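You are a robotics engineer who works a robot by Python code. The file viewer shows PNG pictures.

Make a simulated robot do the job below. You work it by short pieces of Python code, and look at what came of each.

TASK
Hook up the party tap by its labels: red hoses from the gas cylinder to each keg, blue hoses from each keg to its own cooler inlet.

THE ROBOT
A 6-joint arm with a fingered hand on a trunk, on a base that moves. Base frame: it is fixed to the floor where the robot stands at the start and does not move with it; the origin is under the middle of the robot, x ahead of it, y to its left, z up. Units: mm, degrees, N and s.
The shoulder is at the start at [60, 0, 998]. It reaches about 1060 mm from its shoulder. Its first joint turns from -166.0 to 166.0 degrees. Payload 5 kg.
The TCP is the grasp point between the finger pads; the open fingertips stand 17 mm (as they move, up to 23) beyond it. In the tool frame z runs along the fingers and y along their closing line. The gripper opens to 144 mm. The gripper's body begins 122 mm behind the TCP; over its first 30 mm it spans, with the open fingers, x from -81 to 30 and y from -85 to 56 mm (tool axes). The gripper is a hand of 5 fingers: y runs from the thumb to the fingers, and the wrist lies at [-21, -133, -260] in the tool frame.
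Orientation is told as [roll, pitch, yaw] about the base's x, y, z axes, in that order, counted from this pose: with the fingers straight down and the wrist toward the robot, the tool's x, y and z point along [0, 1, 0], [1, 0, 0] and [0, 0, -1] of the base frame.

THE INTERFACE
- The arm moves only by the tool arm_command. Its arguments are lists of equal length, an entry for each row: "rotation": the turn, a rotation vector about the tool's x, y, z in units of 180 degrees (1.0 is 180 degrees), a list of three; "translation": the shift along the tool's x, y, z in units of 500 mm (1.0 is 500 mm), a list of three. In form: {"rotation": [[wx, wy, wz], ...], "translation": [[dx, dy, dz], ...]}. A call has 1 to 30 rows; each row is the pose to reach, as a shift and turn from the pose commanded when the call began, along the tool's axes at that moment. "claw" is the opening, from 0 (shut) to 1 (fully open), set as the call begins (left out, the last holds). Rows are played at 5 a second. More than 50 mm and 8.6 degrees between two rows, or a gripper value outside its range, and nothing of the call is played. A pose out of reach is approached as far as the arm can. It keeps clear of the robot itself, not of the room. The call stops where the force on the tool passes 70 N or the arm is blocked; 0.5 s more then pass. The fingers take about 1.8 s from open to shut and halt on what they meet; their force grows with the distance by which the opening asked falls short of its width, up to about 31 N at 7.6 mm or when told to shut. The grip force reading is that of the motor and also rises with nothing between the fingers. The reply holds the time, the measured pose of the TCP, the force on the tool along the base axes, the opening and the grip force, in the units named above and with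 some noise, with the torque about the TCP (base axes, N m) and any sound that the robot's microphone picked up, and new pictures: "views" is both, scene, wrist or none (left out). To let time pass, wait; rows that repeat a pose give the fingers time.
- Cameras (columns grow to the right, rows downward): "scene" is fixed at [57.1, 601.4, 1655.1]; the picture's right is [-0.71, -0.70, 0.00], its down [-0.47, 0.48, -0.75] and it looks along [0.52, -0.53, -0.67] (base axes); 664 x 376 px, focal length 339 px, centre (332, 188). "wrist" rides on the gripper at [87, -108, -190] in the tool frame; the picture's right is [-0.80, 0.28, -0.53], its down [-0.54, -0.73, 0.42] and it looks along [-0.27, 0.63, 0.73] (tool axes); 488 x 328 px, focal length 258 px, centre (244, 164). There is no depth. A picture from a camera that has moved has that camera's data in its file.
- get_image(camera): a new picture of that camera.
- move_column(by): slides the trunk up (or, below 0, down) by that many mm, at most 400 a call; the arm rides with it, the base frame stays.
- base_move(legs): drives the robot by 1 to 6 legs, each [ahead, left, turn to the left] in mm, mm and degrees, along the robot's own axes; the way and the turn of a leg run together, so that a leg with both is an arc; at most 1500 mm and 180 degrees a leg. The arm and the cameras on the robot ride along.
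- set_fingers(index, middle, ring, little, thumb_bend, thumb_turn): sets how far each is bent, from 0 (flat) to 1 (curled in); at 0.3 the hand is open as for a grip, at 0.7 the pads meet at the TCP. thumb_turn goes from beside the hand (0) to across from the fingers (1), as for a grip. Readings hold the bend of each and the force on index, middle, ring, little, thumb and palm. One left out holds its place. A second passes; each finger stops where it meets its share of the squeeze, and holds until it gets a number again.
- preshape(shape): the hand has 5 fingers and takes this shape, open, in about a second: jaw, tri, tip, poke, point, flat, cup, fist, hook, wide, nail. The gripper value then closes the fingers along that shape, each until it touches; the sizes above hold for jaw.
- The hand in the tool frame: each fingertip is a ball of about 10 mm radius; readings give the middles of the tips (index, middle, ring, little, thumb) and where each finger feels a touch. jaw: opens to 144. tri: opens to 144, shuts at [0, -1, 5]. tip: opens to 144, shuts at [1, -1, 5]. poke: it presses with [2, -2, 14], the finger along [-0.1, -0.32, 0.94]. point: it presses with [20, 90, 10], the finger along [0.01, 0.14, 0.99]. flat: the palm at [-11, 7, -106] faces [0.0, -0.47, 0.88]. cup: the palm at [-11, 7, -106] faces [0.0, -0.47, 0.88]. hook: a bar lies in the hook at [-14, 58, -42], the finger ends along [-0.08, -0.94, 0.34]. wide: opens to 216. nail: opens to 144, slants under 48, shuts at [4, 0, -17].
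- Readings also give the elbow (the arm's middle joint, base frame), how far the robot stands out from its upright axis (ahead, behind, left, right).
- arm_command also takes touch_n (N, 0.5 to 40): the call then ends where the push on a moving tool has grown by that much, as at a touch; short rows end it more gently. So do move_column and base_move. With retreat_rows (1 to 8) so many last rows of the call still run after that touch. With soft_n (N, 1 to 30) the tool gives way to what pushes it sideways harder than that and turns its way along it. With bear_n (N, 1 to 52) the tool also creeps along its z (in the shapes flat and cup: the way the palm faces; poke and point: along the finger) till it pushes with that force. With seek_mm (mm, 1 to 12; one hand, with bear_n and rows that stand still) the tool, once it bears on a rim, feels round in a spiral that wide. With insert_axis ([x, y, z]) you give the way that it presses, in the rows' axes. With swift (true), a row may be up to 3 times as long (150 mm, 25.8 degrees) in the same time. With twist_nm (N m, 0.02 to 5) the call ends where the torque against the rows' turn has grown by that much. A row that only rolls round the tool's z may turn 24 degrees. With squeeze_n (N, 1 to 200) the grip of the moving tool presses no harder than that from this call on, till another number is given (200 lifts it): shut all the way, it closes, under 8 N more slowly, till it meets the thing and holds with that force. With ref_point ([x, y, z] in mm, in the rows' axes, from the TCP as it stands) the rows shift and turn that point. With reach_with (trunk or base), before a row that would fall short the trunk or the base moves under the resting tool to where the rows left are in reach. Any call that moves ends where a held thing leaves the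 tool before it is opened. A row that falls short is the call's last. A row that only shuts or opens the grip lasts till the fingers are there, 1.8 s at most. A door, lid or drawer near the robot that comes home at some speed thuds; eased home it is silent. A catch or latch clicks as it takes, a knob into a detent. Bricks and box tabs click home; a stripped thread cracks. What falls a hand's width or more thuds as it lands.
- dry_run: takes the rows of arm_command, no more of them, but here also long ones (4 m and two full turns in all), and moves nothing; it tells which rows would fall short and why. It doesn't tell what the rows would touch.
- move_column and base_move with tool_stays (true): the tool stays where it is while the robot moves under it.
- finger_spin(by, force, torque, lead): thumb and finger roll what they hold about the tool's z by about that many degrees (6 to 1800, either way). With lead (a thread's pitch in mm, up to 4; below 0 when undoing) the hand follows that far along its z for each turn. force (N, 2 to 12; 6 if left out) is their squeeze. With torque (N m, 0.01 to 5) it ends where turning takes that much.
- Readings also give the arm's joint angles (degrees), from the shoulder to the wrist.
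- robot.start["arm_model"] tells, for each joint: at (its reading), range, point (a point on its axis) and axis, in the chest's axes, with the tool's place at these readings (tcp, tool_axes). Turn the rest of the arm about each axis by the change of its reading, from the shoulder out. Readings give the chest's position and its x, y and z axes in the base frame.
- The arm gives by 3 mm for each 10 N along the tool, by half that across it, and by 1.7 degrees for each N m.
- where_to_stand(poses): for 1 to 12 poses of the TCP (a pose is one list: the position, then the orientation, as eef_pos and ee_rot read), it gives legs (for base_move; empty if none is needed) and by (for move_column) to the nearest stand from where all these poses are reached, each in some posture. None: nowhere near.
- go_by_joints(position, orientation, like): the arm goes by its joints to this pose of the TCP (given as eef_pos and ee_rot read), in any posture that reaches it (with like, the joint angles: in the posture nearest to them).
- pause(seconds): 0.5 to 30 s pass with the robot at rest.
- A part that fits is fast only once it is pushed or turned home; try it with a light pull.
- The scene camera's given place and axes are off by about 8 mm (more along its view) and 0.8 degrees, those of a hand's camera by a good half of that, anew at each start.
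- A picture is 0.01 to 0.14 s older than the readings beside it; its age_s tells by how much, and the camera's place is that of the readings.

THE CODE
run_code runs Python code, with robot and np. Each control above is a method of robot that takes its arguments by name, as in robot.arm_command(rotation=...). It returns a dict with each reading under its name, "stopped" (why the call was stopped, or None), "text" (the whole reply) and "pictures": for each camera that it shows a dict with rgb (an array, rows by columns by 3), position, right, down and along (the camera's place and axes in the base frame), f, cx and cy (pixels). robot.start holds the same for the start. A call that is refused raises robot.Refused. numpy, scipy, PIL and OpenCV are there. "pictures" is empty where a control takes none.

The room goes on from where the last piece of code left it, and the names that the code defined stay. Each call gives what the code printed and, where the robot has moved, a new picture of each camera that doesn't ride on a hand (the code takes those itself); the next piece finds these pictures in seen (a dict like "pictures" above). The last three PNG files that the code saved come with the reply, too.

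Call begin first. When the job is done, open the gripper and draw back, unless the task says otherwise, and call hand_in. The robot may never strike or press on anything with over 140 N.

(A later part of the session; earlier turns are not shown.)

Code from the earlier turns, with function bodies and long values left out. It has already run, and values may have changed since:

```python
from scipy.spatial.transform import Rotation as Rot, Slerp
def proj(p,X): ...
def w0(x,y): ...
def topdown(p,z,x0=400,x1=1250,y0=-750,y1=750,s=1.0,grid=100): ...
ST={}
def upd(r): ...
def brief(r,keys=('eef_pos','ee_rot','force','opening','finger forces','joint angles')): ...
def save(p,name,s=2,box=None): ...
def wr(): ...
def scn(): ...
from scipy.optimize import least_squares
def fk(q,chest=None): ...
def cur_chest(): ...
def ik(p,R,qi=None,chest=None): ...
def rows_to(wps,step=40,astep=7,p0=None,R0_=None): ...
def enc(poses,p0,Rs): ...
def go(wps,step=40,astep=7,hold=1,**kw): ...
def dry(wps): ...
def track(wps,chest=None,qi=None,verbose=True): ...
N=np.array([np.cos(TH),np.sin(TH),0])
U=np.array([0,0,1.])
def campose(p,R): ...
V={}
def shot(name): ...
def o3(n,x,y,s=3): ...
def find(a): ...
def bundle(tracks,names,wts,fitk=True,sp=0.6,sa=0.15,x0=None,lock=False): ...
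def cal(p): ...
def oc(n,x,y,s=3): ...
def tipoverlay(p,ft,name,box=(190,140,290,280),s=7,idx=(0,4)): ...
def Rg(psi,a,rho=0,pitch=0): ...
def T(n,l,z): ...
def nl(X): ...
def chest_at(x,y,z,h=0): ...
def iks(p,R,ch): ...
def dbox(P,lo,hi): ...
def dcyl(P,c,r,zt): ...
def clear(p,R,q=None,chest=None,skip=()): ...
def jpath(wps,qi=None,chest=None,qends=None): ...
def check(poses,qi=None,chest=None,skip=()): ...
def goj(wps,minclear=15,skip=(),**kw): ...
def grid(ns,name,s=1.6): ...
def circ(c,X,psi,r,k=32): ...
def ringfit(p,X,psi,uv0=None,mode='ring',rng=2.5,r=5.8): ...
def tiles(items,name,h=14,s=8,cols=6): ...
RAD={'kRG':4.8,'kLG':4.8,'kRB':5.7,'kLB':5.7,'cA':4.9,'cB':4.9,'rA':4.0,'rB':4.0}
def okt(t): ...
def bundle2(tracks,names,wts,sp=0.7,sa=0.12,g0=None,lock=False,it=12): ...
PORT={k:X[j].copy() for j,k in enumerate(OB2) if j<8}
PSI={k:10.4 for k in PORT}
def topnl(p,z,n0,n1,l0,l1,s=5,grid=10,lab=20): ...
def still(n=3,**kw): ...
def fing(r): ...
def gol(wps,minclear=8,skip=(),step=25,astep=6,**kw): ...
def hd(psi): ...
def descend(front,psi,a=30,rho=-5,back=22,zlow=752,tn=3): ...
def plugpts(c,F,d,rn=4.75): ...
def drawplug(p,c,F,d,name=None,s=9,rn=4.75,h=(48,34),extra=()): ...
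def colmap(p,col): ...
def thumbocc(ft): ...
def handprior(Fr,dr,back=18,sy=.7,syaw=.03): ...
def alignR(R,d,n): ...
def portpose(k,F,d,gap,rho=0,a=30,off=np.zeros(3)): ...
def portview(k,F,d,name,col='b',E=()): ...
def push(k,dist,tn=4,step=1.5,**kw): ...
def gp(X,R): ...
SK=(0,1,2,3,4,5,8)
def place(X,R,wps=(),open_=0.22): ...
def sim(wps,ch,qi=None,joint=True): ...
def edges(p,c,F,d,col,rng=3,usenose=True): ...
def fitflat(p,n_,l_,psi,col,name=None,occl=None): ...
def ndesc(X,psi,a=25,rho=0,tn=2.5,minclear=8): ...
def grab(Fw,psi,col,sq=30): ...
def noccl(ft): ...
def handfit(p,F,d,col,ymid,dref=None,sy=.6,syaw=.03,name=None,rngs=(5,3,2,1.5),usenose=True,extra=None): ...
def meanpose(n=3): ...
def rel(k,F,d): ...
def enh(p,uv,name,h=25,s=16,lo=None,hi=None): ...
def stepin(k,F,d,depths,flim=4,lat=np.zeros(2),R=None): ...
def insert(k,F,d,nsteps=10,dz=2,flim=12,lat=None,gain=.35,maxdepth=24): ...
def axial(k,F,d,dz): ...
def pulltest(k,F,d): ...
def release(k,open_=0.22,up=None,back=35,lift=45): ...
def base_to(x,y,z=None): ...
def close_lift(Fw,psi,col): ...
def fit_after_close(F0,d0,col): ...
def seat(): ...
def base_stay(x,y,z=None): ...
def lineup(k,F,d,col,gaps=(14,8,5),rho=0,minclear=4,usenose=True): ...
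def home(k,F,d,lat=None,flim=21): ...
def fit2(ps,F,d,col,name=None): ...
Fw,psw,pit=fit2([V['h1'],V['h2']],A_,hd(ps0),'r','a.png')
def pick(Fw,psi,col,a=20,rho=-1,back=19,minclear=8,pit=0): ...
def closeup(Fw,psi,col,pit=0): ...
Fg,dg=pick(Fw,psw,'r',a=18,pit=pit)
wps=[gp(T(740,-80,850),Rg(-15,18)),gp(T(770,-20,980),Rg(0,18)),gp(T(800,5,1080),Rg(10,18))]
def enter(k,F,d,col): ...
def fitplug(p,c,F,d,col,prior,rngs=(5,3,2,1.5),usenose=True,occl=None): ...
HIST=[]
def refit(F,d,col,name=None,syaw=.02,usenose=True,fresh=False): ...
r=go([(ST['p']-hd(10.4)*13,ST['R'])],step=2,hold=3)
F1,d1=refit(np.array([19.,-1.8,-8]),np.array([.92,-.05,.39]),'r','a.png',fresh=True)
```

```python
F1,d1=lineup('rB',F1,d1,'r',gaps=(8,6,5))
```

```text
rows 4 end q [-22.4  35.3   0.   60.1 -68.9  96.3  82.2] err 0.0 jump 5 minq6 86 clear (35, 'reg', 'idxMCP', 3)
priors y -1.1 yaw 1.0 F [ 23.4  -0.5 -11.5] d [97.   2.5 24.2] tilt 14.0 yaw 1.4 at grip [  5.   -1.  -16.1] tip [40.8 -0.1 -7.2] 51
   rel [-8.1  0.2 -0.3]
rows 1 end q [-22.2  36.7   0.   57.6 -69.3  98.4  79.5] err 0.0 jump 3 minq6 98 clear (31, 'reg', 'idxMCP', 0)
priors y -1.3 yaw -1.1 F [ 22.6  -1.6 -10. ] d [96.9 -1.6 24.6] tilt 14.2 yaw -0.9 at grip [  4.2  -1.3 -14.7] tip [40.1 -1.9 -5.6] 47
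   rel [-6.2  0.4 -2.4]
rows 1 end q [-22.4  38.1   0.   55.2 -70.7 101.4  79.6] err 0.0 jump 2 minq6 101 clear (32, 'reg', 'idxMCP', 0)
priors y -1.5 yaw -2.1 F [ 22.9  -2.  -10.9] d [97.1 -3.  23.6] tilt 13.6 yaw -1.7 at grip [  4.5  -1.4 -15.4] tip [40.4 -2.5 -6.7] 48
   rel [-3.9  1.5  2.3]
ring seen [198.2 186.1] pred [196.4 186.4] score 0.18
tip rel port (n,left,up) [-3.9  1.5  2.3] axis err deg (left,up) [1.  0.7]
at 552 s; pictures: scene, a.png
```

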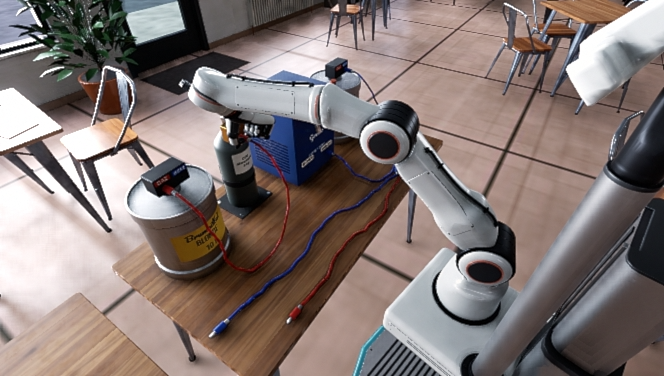

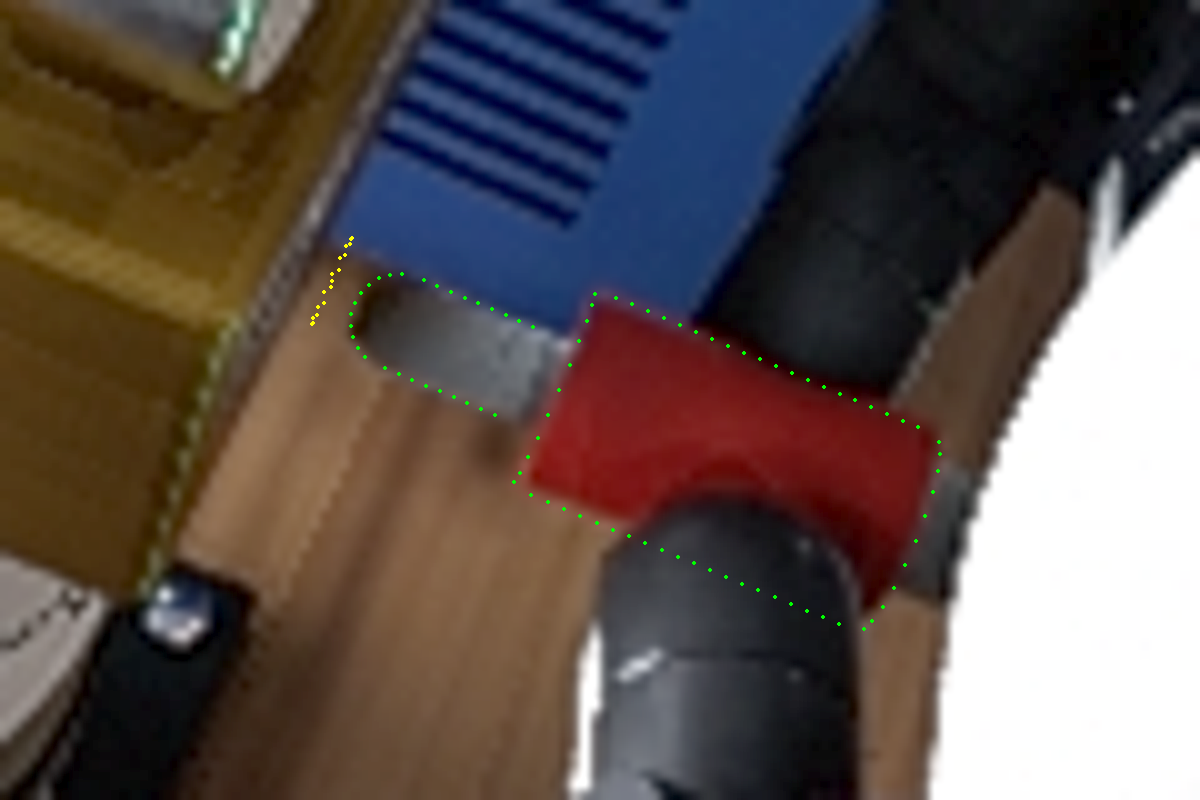

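```python
r=enter('rB',F1,d1,'r')
```

```text
tip [-3.4 -0.3  0.7] F [ 0.3 -0.3 -0.4] open 6.6 ff 11.8 11.8 [4.8, 10.6, -16.1] [2.9, -17.2, -18.2]  
tip [-0.9  0.6  0.9] F [-0.1 -0.2 -0.4] open 6.6 ff 11.7 11.7 [4.8, 10.6, -16.1] [2.9, -17.2, -18.2]  
tip [ 0.3 -0.8  2. ] F [-0.2 -0.1 -0.6] open 6.6 ff 11.8 11.6 [4.8, 10.6, -16.1] [2.9, -17.2, -18.2]  
tip [ 2.6 -0.8  1.8] F [0.2 0.  0.2] open 6.6 ff 11.9 11.8 [4.8, 10.6, -16.1] [2.9, -17.2, -18.2]  
tip [2.9 0.7 0. ] F [-0.8 -0.   0.3] open 6.7 ff 12.1 12.0 [4.8, 10.6, -16.1] [2.9, -17.2, -18.2]  
tip [5.4 0.5 1.3] F [-0.5  0.4  0.2] open 7.1 ff 12.0 12.5 [4.8, 10.6, -16.1] [4.0, -16.0, -18.4]  
tip [8.5 0.4 2.2] F [-1.9  0.5  0.2] open 6.9 ff 16.2 16.5 [5.1, 12.2, -16.4] [4.0, -16.0, -18.4]  
tip [ 7.8 -1.2  1.1] F [-2.5 -0.4 -0.6] open 6.6 ff 19.7 19.6 [8.8, 11.7, -16.8] [4.6, -15.5, -16.6]  
ring seen [210.  192.6] pred [209.4 191.6] score 0.50
tip rel port (n,left,up) [ 7.8 -1.2  1.1] axis err deg (left,up) [1.  0.7]
at 562 s; pictures: scene, b.png
```

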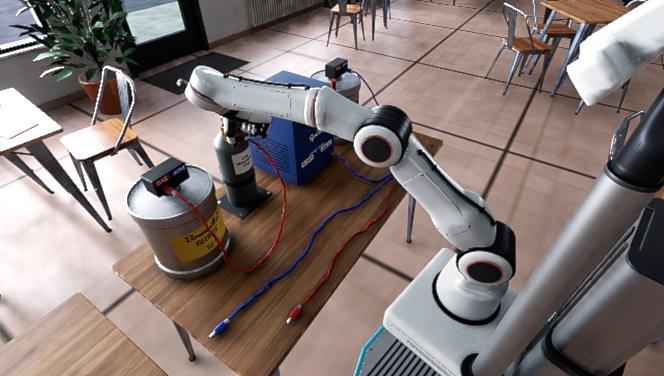

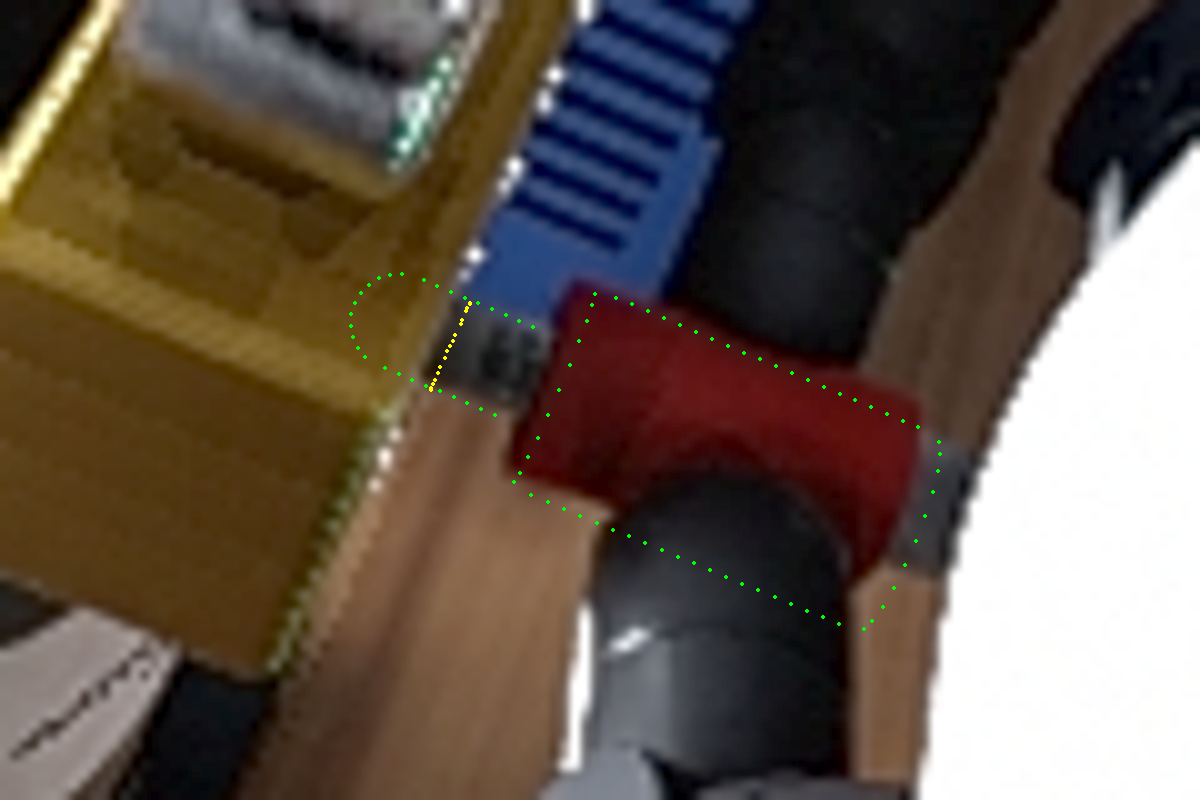

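```python
fing(ST['r'])
home('rB',F1,d1)
r=release('rB')
r=gol([(ST['p']-N*90+U*15,ST['R'])],skip=SK)
r=goj([gp(T(730,-40,1120),Rg(75,15,10))]);shot('v1');save(V['v1'],'a.png',3)
topnl(scn(),749.5,450,950,-880,480,s=1.1,grid=100,lab=100).save('b.png')
```

```text
tips [8.8, 11.7, -16.8] [4.6, -15.5, -16.6] touch [[7.7, 8.4, -16.3], None, None, None, [4.8, -8.2, -17.9]] F [19.7, 0.1, 0.0, 0.1, 19.6, 0.0] open 6.6 sound None
tip [ 9.8 -1.4  1.6] F [-3.6  0.7 -0.2] open 7.2 ff 25.6 26.1 [5.6, 12.3, -15.9] [4.0, -16.5, -18.8]  
tip [10.4 -0.6  0.6] F [-5.5  0.1 -0.5] open 7.2 ff 25.6 26.1 [5.6, 12.3, -15.9] [4.0, -16.5, -18.8]  
tip [11.4 -0.1  1.5] F [-5.2 -0.8 -1.5] open 6.7 ff 26.2 25.7 [5.6, 12.3, -15.9] [4.0, -16.5, -18.8]  
tip [11.4 -0.3  0.7] F [-10.4  -0.1  -0.4] open 6.7 ff 25.9 26.2 [5.6, 12.3, -15.9] [3.4, -15.8, -17.9]  
tip [11.7 -0.5  0.5] F [-13.5   0.1  -1.1] open 7.6 ff 25.8 27.0 [5.6, 12.3, -15.9] [4.2, -16.1, -18.6]  
tip [12.9  1.  -0.1] F [-16.8   0.7  -1. ] open 7.6 ff 25.9 27.6 [5.6, 12.3, -15.9] [4.0, -16.2, -18.2]  
tip [16.9 -0.1  0.3] F [-15.4   1.2  -0.8] open 7.6 ff 27.5 29.0 [4.7, 12.7, -15.7] [2.3, -16.0, -18.4]  
tip [17.3 -0.2  0.4] F [-17.7   0.9  -0.9] open 7.2 ff 27.1 28.9 [4.7, 12.7, -15.7] [2.3, -16.0, -18.4]  
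tip [18.  -0.4  0.7] F [-21.4  -0.1  -0.6] open 7.2 ff 27.8 28.6 [4.7, 12.7, -15.7] [0.8, -16.7, -19.0]  
Traceback (most recent call last):
  File "code97", line 3, in <module>
    home('rB',F1,d1)
    ~~~~^^^^^^^^^^^^
  File "code87", line 4, in home
    assert 'snap' in r['text'],'no snap'
           ^^^^^^^^^^^^^^^^^^^
AssertionError: no snap
at 573 s; pictures: scene
```

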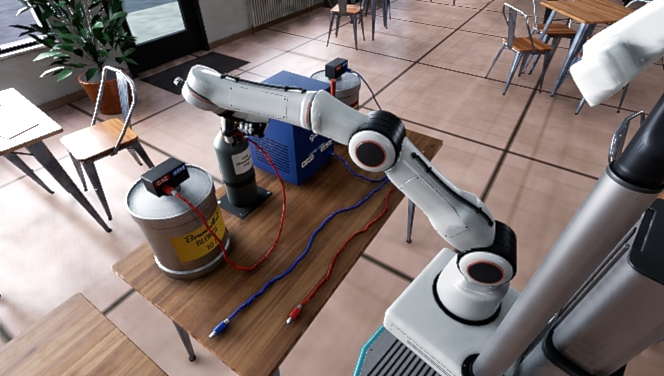

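```python
print(ST['r']['text'])
p,uv=portview('rB',F1,d1,'a.png','r');save(p,'b.png',3);save(scn(),'c.png',10,(190,70,290,170))
```

```text
clock: 572.7
eef_pos: [895.3, 160.5, 1059.6]
ee_rot: [14.7, 0.1, -80.7]
force: [-21.6, -3.3, -0.7]
mean force: [-21.06, -4.0, -0.64]
ft_torque: [0.09, -0.37, -0.21]
opening: 7.2
gripper_force: 30.1
shape: nail
bend: [0.74, 1.0, 1.0, 1.0, 0.52, 1.0]
finger forces: [27.8, 0.0, 0.0, 0.1, 28.6, 0.1]
fingertips: [[4.7, 12.7, -15.7], [-12.2, -3.0, -83.4], [-36.7, -4.9, -92.9], [-53.7, -7.2, -101.2], [0.8, -16.7, -19.0]]
touch: [[5.4, 9.2, -17.5], -, -, -, [0.6, -8.2, -18.4]]
joint angles: [-22.1, 44.1, 0.0, 45.6, -72.0, 104.7, 76.0]
elbow: [410.1, 123.9, 1267.0]
joints allow a turn about the tool's z of: [10.0, -80.0]
trunk travel left (down, up): [-450.0, 140.0]
robot x, y, heading: [97.2, 17.3, 0.0]
stands out: [828.0, 319.0, 319.0, 319.0]
chest position: [94.8, 19.4, 1039.0]
chest axes: [[1.0, 0.0007, 0.0002], [-0.0007, 1.0, -0.0007], [-0.0002, 0.0007, 1.0]]
ring seen [223.2 197.5] pred [220.3 195.8] score 0.52
tip rel port (n,left,up) [18.  -0.4  0.7] axis err deg (left,up) [0.6 1.1]
at 573 s; pictures: a.png, b.png, c.png
```

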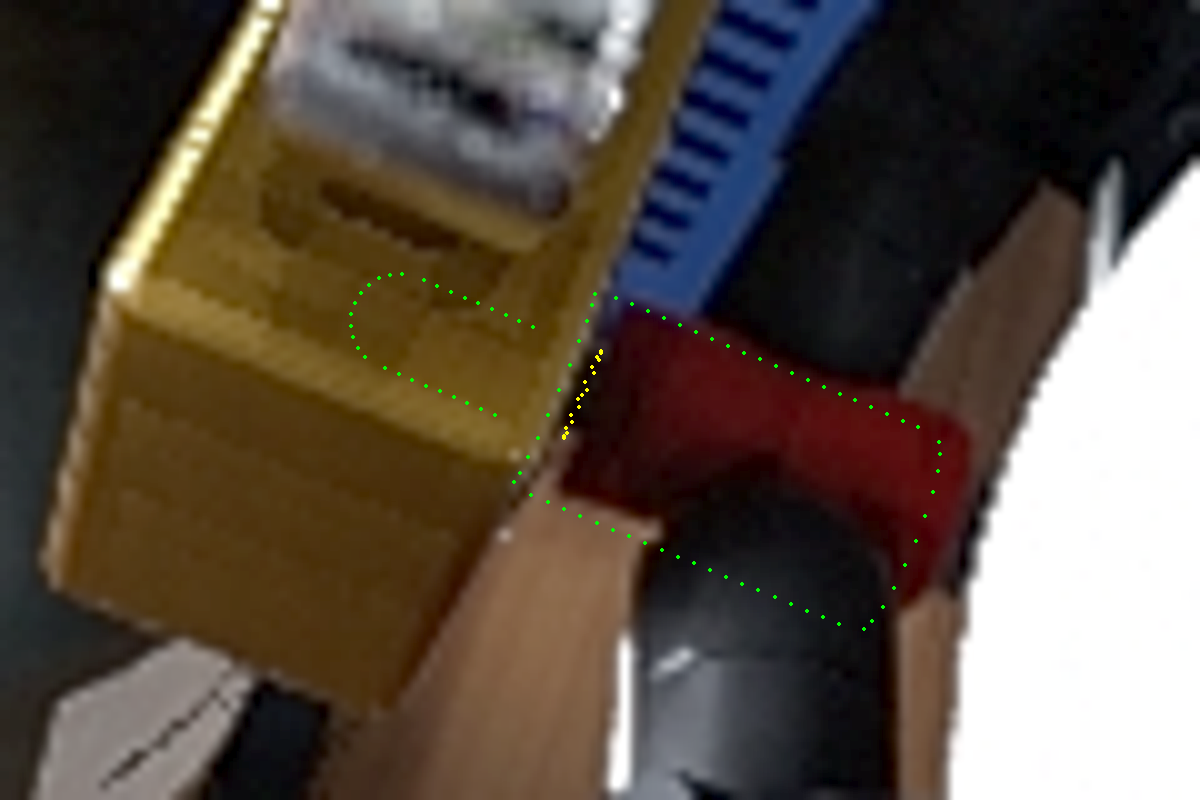

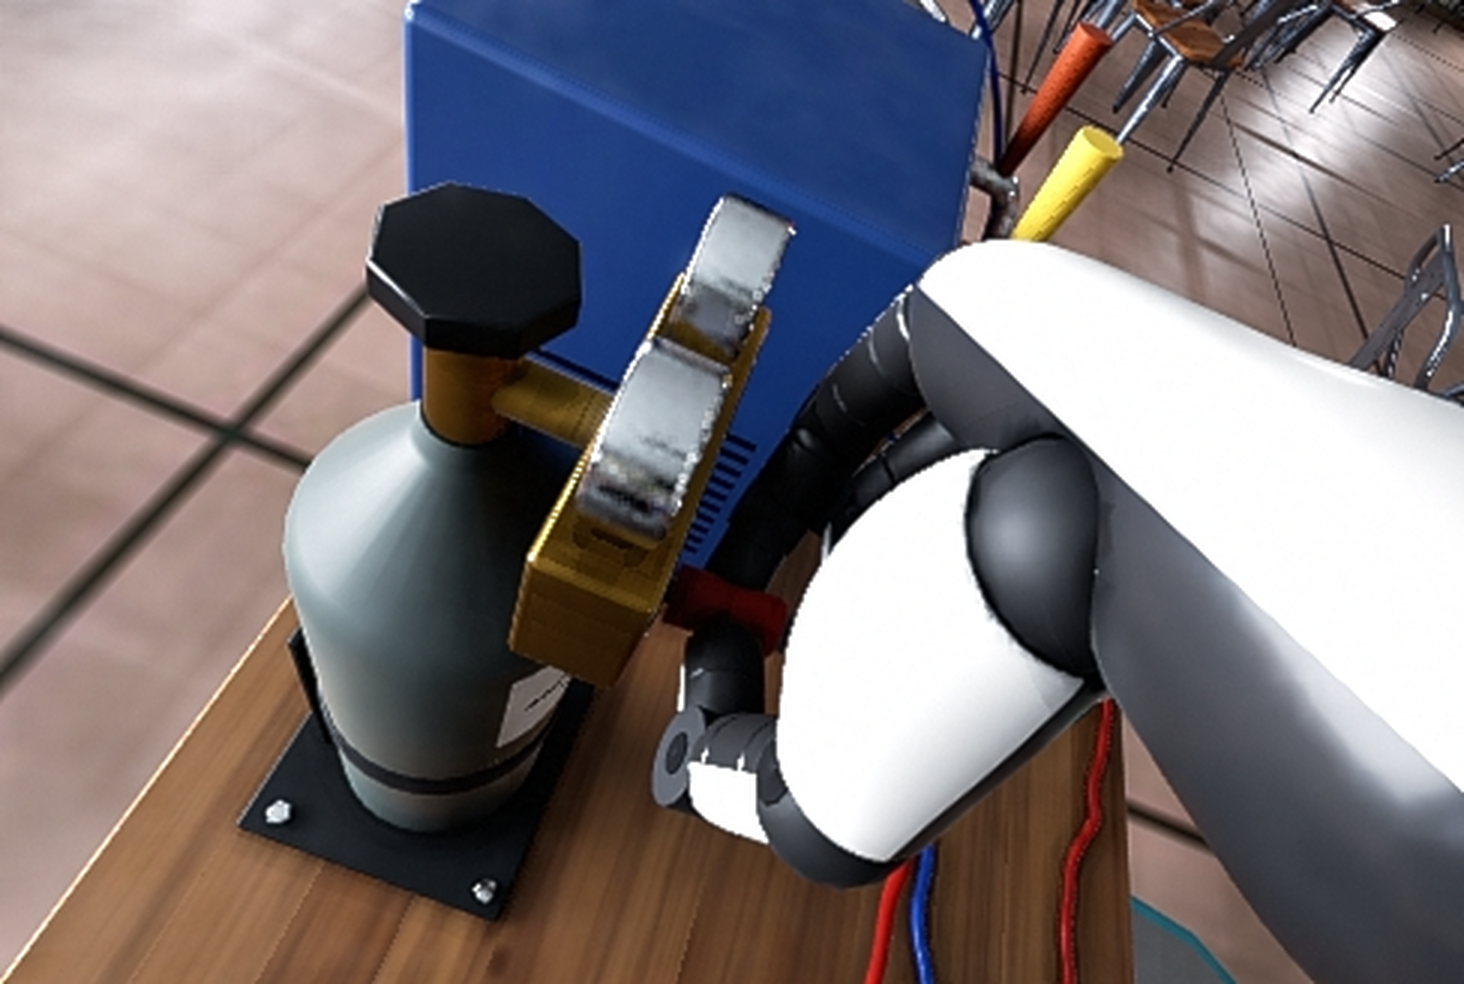

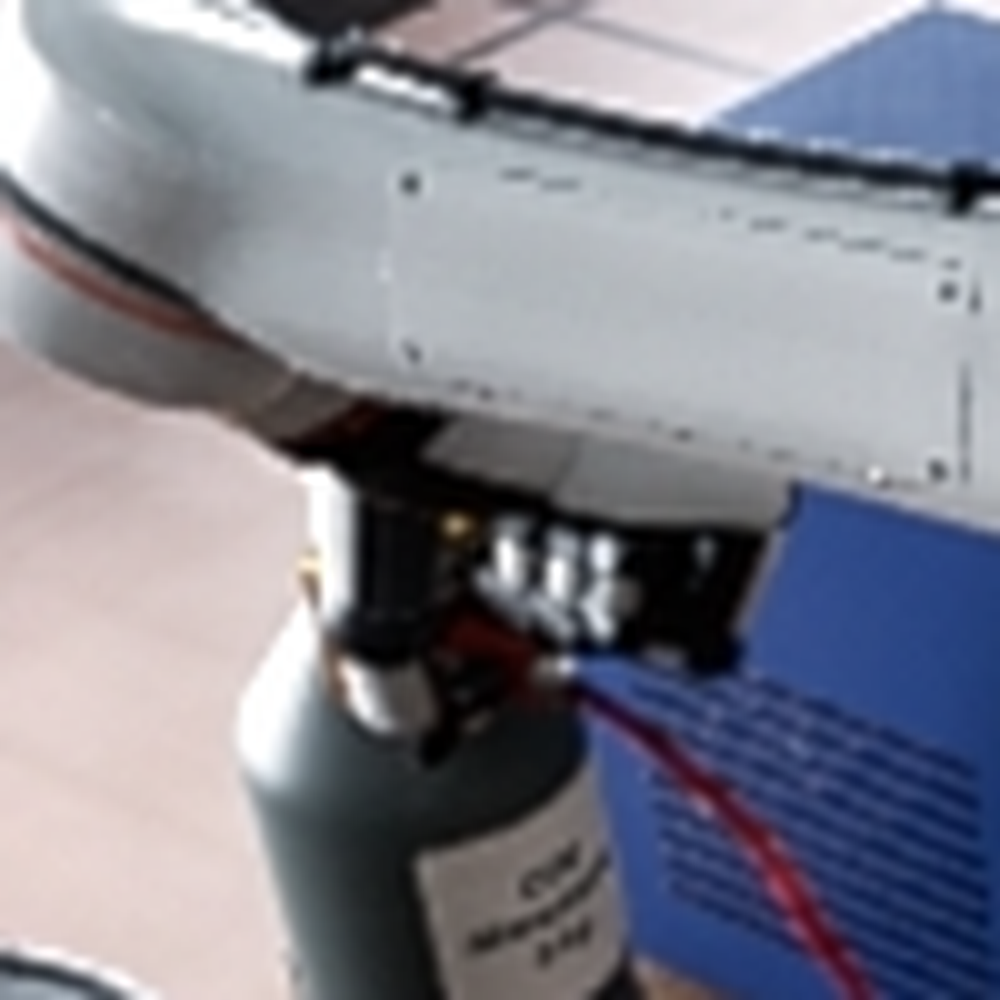

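```python
def mom(k,F):
    r=ST['r'];f=np.array(r.get('mean force',r['force']));t=np.array(r['ft_torque'])-np.cross(ST['R']@F/1000,f)
    n=hd(PSI[k]);s=np.cross(U,n);return np.array([t@n,t@s,t[2]])
def swivel(k,F,yaw=0,pitch=0):
    n=hd(PSI[k]);s=np.cross(U,n);rv=ST['R'].T@np.radians(yaw*U+pitch*s)
    Rm=Rot.from_rotvec(rv).as_matrix();t=F-Rm@F
    r=upd(robot.arm_command(rotation=[(rv/np.pi*x).tolist() for x in(.5,1,1,1,1)],translation=[(t/500*x).tolist() for x in(.5,1,1,1,1)]))
    f=np.array(r['mean force']);print('swivel F',np.array([f@n,f@s,f[2]]),'M*100',mom(k,F)*100,'snap' in r['text']);return r
print(mom('rB',F1)*100)
axial('rB',F1,d1,-2.5);print(mom('rB',F1)*100)
r=swivel('rB',F1,yaw=-3)
r=insert('rB',F1,d1,5,dz=1.5,flim=24,gain=.4);print(mom('rB',F1)*100)
```

```text
[  2.1  -4.1 -24.2]
  dz -2.5 tip [17.6 -0.3  0.5] F [-13.8  -0.9  -0.7]  
[ -5.6  -1.4 -10.5]
swivel F [-14.2  -1.1  -0.6] M*100 [-2.  -1.2 -8.7] False
tip [18.7 -1.   0.9] F [-13.1  -1.1  -0.2] open 7.2 ff 29.0 28.6 [4.7, 12.7, -15.7] [0.8, -16.7, -19.0]  
tip [22.3 -0.7  1.4] F [-13.4  -1.1  -0.6] open 7.2 ff 28.9 28.3 [4.7, 12.7, -15.7] [0.8, -16.7, -19.0]  ['heard: snap']
[-2.  -2.5 -7.6]
at 577 s; pictures: scene
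```

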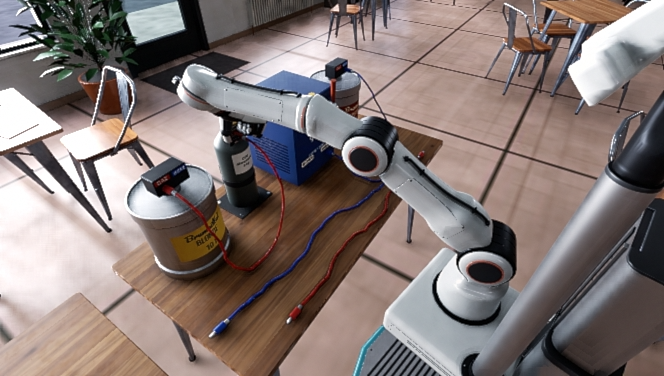

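```python
assert pulltest('rB',F1,d1)
r=release('rB')
r=gol([(ST['p']-N*90+U*15,ST['R'])],skip=SK)
r=goj([gp(T(730,-40,1120),Rg(75,15,10))]);shot('v1');save(V['v1'],'a.png',3)
topnl(scn(),749.5,450,950,-880,480,s=1.1,grid=100,lab=100).save('b.png')
```

```text
dz 1 tip [22.3 -0.7  1.4] F [-12.9  -0.9  -1. ]  
  dz -2 tip [22.1 -0.6  1.1] F [-9.5 -1.1  1.1]  
  dz -2 tip [20.9  0.3  1. ] F [-3.6 -1.4 -0.1]  
  dz -2 tip [19.7 -1.5 -0.3] F [ 4.  -0.3 -0.4]  
  dz -1.2 tip [19.3 -1.5 -0.4] F [ 7.   0.2 -0.1]  
  dz 1.9862411295990976 tip [19.7 -1.5 -0.4] F [ 0.7 -0.8  0.2]  
holds a pull: True
tips [2.9, 25.3, -16.5] [2.4, -26.8, -17.5] touch None F [0.1, 0.0, 0.1, 0.0, 0.0, 0.0] open 32.3 sound None
rows 7 end q [-22.9  38.9   0.   48.  -75.4 111.2  73.3] err 0.0 jump 3 minq6 111 clear (10, 'reg', 'idxMCP', 0)
stopped: None | eef_pos=[861.3, 156.1, 1104.0] ee_rot=[14.2, -0.1, -83.2] force=[-0.1, 0.1, -0.3] opening=32.3 finger forces=[0.0, 0.0, 0.0, 0.0, 0.0, 0.1] joint angles=[-23.0, 38.2, 0.0, 48.9, -75.2, 110.9, 73.6]
rows 4 end q [-25.   20.4   0.   73.7 -72.6 105.2  82.5] err 0.0 jump 7 minq6 105 clear (75, 'reg', 'idxMCP', 0)
rows 12 end q [ -4.   -9.7   0.  115.3 -12.9  29.4  19.2] err 0.0 jump 7 minq6 29 clear (124, 'reg', 'idxPIP', 3)
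at 595 s; pictures: scene, a.png, b.png
```

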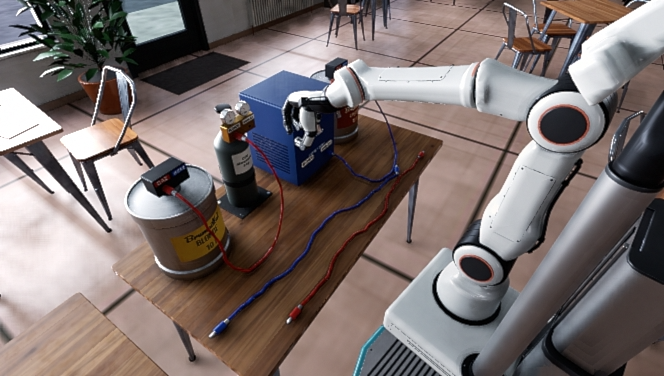

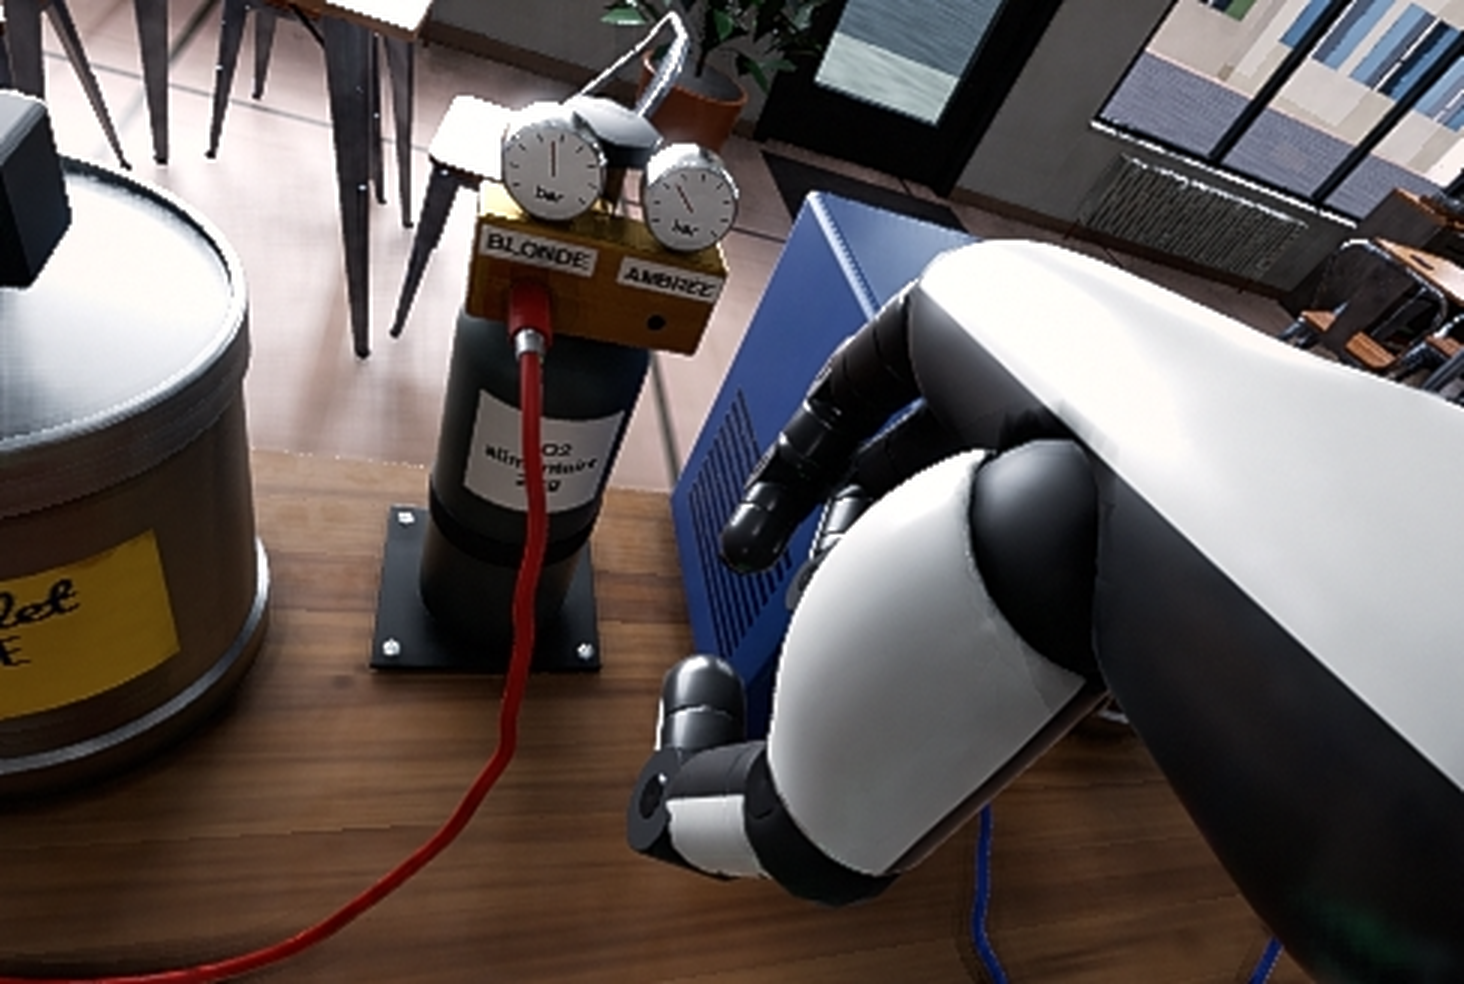

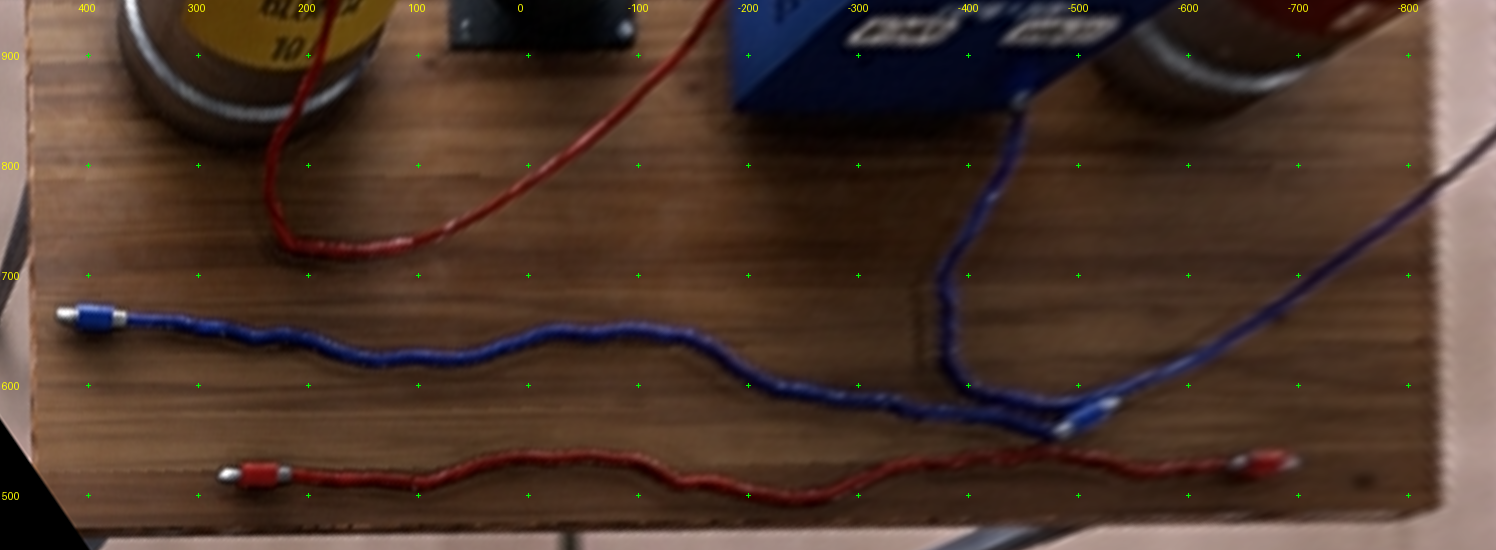

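```python
r=gol([gp(T(660,100,1050),Rg(90,15))],skip=SK)
base_stay(77,200,900)
r=goj([gp(T(650,345,950),Rg(100,18)),gp(T(650,345,810),Rg(100,18))]);shot('h1')
topnl(cal(V['h1']),749.5,610,740,320,470,s=6).save('b.png')
```

```text
rows 8 end q [-16.9 -12.    0.  123.7  -5.8  33.4  11.6] err 0.0 jump 2 minq6 30 clear (138, 'tapY', 'litMCP', 0)
None [76.8, 201.9, 1038.5] [ 661.7  104.  1033.5]
None [77.7, 201.2, 900.4] [ 660.3  104.2 1034.2]
[11.6, -13.0, 0.0, 104.8, 6.0, 64.8, -32.4]
rows 12 end q [-21.5  -5.2   0.  133.4  27.   15.6 -13.9] err 0.0 jump 7 minq6 16 clear (38, 'table', 'idx', 11)
at 607 s; pictures: scene, b.png
```

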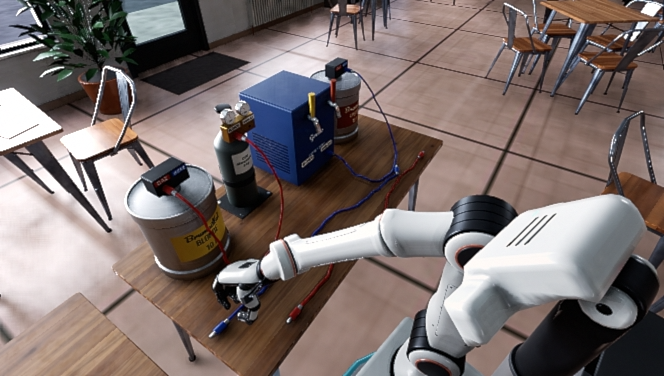

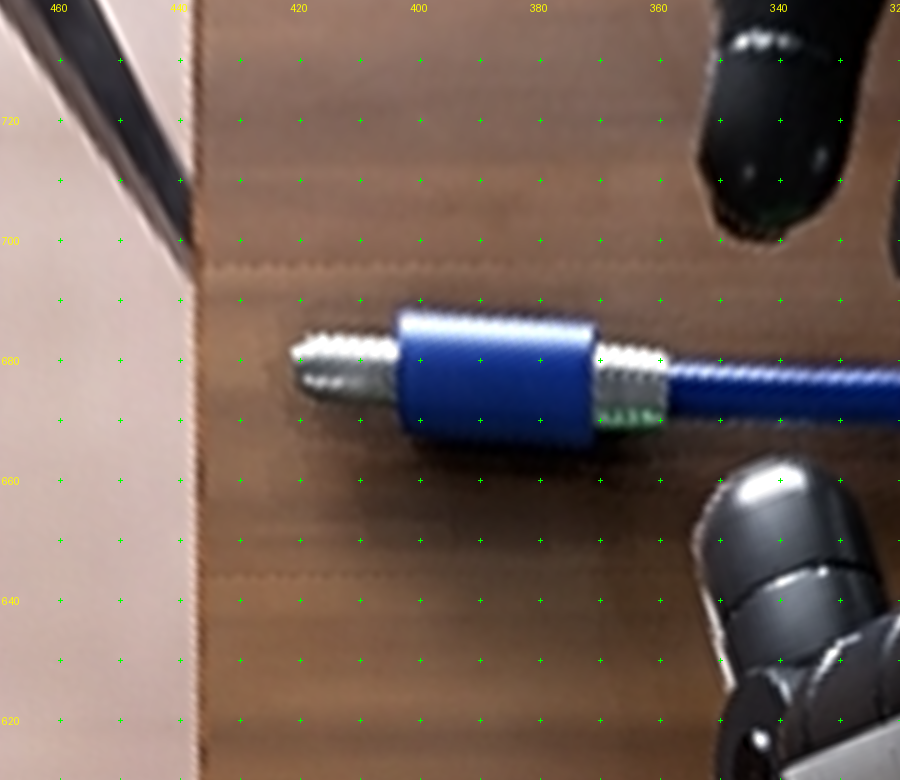

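```python
Fw,psw=fitflat(V['h1'],678,403,96,'b',None)
base_stay(77,200,830)
Fg,dg=pick(Fw,psw,'b',a=20)
```

```text
front [678.  402.4 749.5] psi 95.2 90
None [77.2, 201.6, 832.3] [649.4 347.6 792.8]
[-21.8, -11.1, 0.0, 128.4, 10.0, 27.1, -1.8]
rows 5 end q [-27.7  -3.6   0.  126.2  -4.2  19.6  26. ] err 0.0 jump 6 minq6 20 clear (76, 'table', 'litMCP', 4)
rows 4 end q [-27.7  -0.8   0.  128.3  -2.4  13.9  27.1] err 0.0 jump 1 minq6 14 clear (44, 'table', 'litMCP', 3)
tips [2.9, 25.3, -16.5] [3.2, -26.7, -17.6] touch [[-3.4, 19.2, -6.5], None, None, None, None] F [1.0, 0.1, 0.0, 0.0, 0.1, 0.1] open 31.9 sound None
at [676.4 382.7 752.6] want [676.5 383.5 746. ] stopped in row 13: the force on the tool changed by as much as was asked; the commanded pose now lies on the row's line, as far along as the tool got
tips [2.9, 25.3, -16.5] [3.2, -26.7, -17.6] touch [[-4.4, 18.7, -7.3], None, None, None, None] F [2.0, 0.0, 0.0, 0.0, 0.1, 0.0] open 32.0 sound None
[0.64, 0.24, 2.16] [676.2 382.8 752.5]
tips [4.3, 13.7, -15.6] [3.7, -17.9, -19.1] touch [[3.7, 7.8, -16.7], None, None, None, [3.9, -9.1, -17.7]] F [11.8, 0.0, 0.0, 0.0, 11.8, 0.0] open 11.6 sound None
expected [20.7 -1.4 -9.7] [93.9 -3.9 34.1]
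F [21.5 -2.6 -8.6] d [93.5 -5.9 35.1] tilt 20.6 yaw -3.4 at grip [  3.8  -1.5 -15.3] tip [38.4 -3.6 -2.3] 55
rows 3 end q [-27.8  -3.3   0.  126.1  -5.   19.5  27.1] err 0.0 jump 1 minq6 17 clear (57, 'table', 'litMCP', 0)
tips [4.3, 13.7, -15.6] [3.7, -17.9, -19.1] touch [[3.8, 7.6, -16.8], None, None, None, [4.3, -9.5, -17.9]] F [11.8, 0.0, 0.0, 0.1, 11.6, 0.0] open 11.6 sound None
at 620 s; pictures: scene, a.png
```

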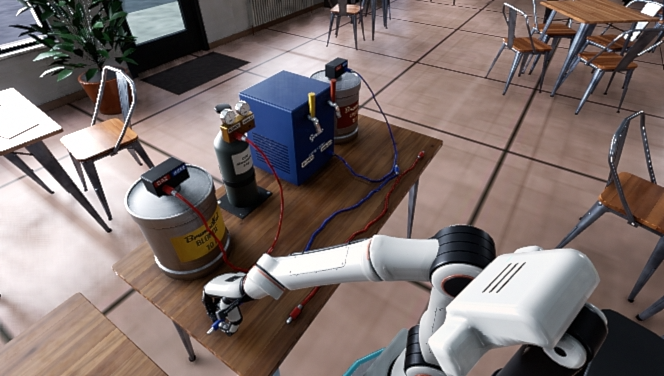

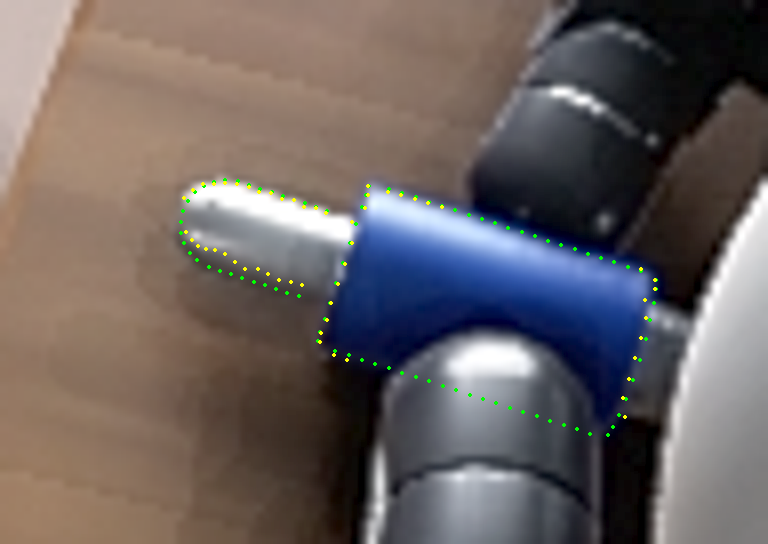

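```python
r=gol([gp(T(680,400,950),Rg(92,20))],skip=SK,step=15);fing(r)
base_stay(77,200,1030)
r=gol([gp(T(690,430,1130),Rg(85,20))],skip=SK,step=15);fing(r)
wps=[gp(T(700,300,1110),Rg(55,18,-10)),gp(T(730,215,1090),Rg(20,16,-22)),gp(T(820,218,1066),Rg(10.4,15,-28))]
r=gol(wps,skip=SK,step=15,astep=4,hold=3);brief(r);fing(r)
F1,d1=refit(Fg,dg,'b','a.png',fresh=True);save(V['i2'],'b.png',2.5)
uv,A,s_=ringfit(V['i2'],PORT['kLB'],10.4,None,'ring',rng=3,r=RAD['kLB']);print(uv,proj(cal(V['i2']),PORT['kLB']),s_)
```

```text
rows 12 end q [-30.6 -10.1   0.  108.  -16.7  47.5  25.3] err 0.0 jump 2 minq6 22 clear (89, 'table', 'litMCP', 0)
tips [4.3, 13.7, -15.6] [4.3, -17.9, -17.8] touch [[4.6, 6.1, -16.1], None, None, None, [4.1, -9.8, -18.1]] F [11.6, 0.0, 0.1, 0.0, 11.7, 0.1] open 11.0 sound None
None [78.6, 202.7, 1028.1] [677.7 403.5 931.7]
[-30.9, -1.0, 0.0, 127.8, -18.2, 14.0, 45.2]
rows 13 end q [-37.   -7.    0.  107.2 -30.2  47.8  45.7] err 0.0 jump 3 minq6 17 clear (131, 'kegL', 'litMCP', 0)
tips [5.1, 13.5, -16.6] [2.8, -17.8, -17.7] touch [[4.4, 6.8, -15.6], None, None, None, [3.7, -9.7, -18.0]] F [12.0, 0.0, 0.0, 0.1, 11.9, 0.0] open 10.8 sound None
rows 26 end q [-15.1  19.    0.   79.2 -35.5  84.1  81.4] err 0.0 jump 3 minq6 50 clear (95, 'kegL', 'idxMCP', 25)
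stopped: None | eef_pos=[769.7, 365.6, 1051.3] ee_rot=[15.4, 28.0, -79.5] force=[-0.3, 0.7, 0.5] opening=10.1 finger forces=[12.1, 0.0, 0.0, 0.1, 12.0, 0.1] joint angles=[-15.2, 18.8, 0.0, 79.4, -35.5, 83.7, 81.9]
tips [5.1, 13.5, -16.6] [3.9, -18.1, -18.2] touch [[5.5, 7.0, -16.0], None, None, None, [4.1, -9.0, -17.5]] F [12.1, 0.0, 0.0, 0.1, 12.0, 0.1] open 10.1 sound None
priors y -1.4 yaw -2.0 F [22.4 -2.2 -7.8] d [94.2 -4.1 33.3] tilt 19.5 yaw -2.4 at grip [  4.5  -1.4 -14.1] tip [39.3 -3.  -1.8] 57
[137.  156.3] [136.5 157. ] 0.40344994686776237
at 637 s; pictures: scene, a.png, b.png
```

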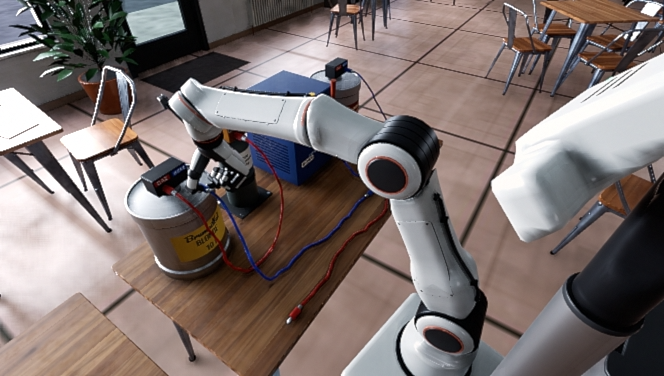

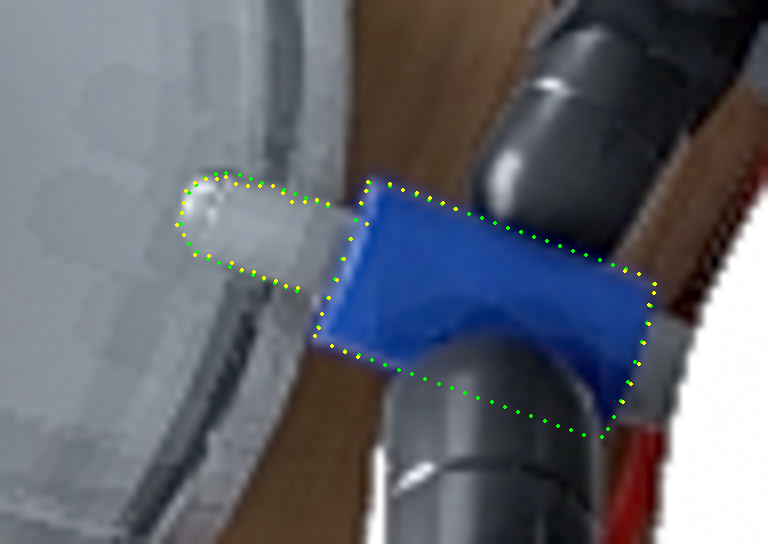

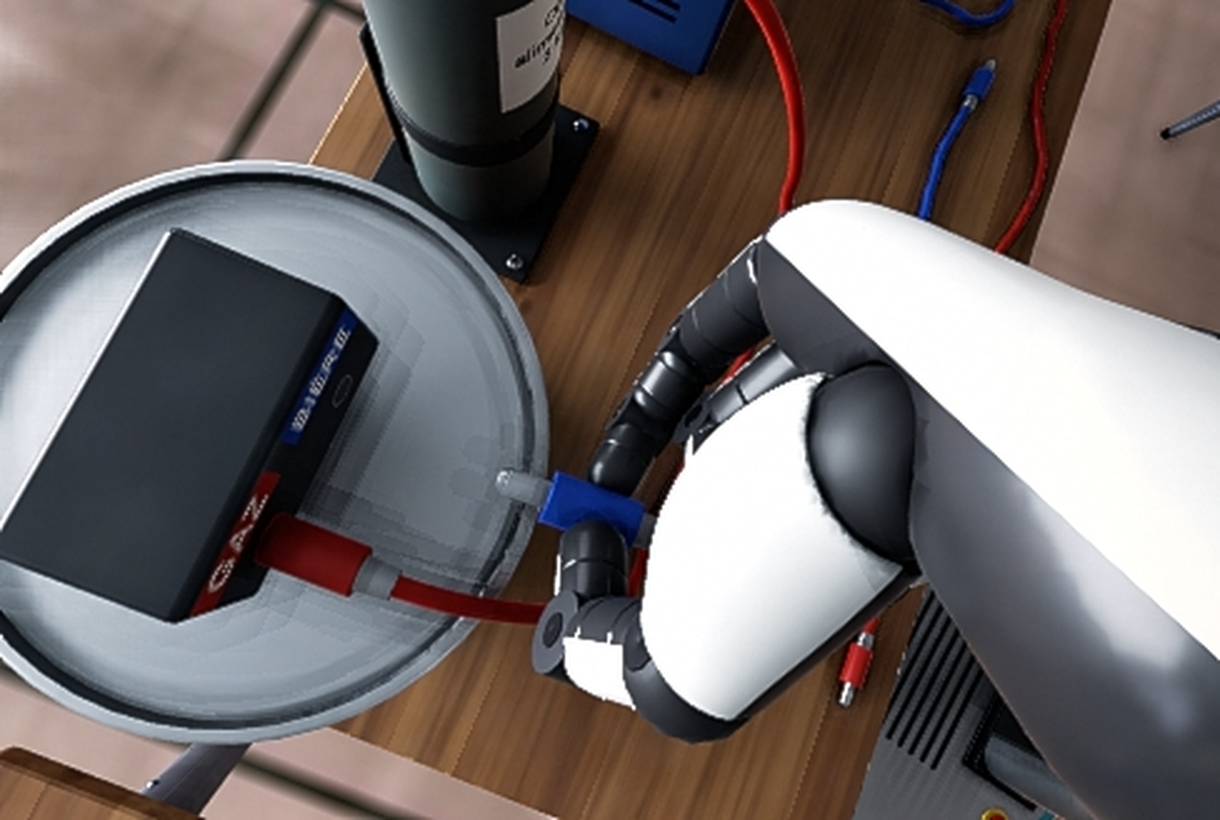

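```python
F1,d1=lineup('kLB',F1,d1,'b',gaps=(22,10,5),rho=-25)
print(ST['r']['force'],ST['r'].get('mean force'))
```

```text
rows 5 end q [-16.6  24.1   0.   74.  -39.8  82.8  88.8] err 0.0 jump 1 minq6 83 clear (73, 'cplL', 'idxMCP', 4)
priors y -1.7 yaw -2.0 F [22.2 -2.3 -7.9] d [95.  -3.6 31. ] tilt 18.1 yaw -2.1 at grip [  4.2  -1.6 -13.8] tip [39.3 -3.  -2.3] 36
   rel [-22.3   1.8  -1.1]
rows 2 end q [-16.3  27.2   0.   69.2 -40.3  85.8  85.6] err 0.0 jump 2 minq6 84 clear (62, 'cplL', 'idxMCP', 1)
priors y -1.7 yaw -2.0 F [22.6 -2.5 -8.4] d [95.6 -4.  28.9] tilt 16.8 yaw -2.3 at grip [  4.5  -1.7 -13.9] tip [39.9 -3.2 -3.2] 44
   rel [-9.2 -1.8  0.9]
rows 1 end q [-16.2  29.1   0.   66.  -41.   88.6  83.4] err 0.0 jump 3 minq6 89 clear (57, 'cplL', 'idxMCP', 0)
priors y -1.6 yaw -2.0 F [22.5 -2.3 -8.2] d [95.7 -3.9 28.7] tilt 16.7 yaw -2.2 at grip [  4.3  -1.6 -13.6] tip [39.8 -3.  -3. ] 47
   rel [-6.  -1.7 -0.7]
ring seen [190.4 184.5] pred [191.9 187.6] score 0.05
tip rel port (n,left,up) [-6.  -1.7 -0.7] axis err deg (left,up) [-0.6  0.2]
[0.0, -0.4, -0.1] [-0.05, -0.11, 0.0]
at 642 s; pictures: scene, a.png
```

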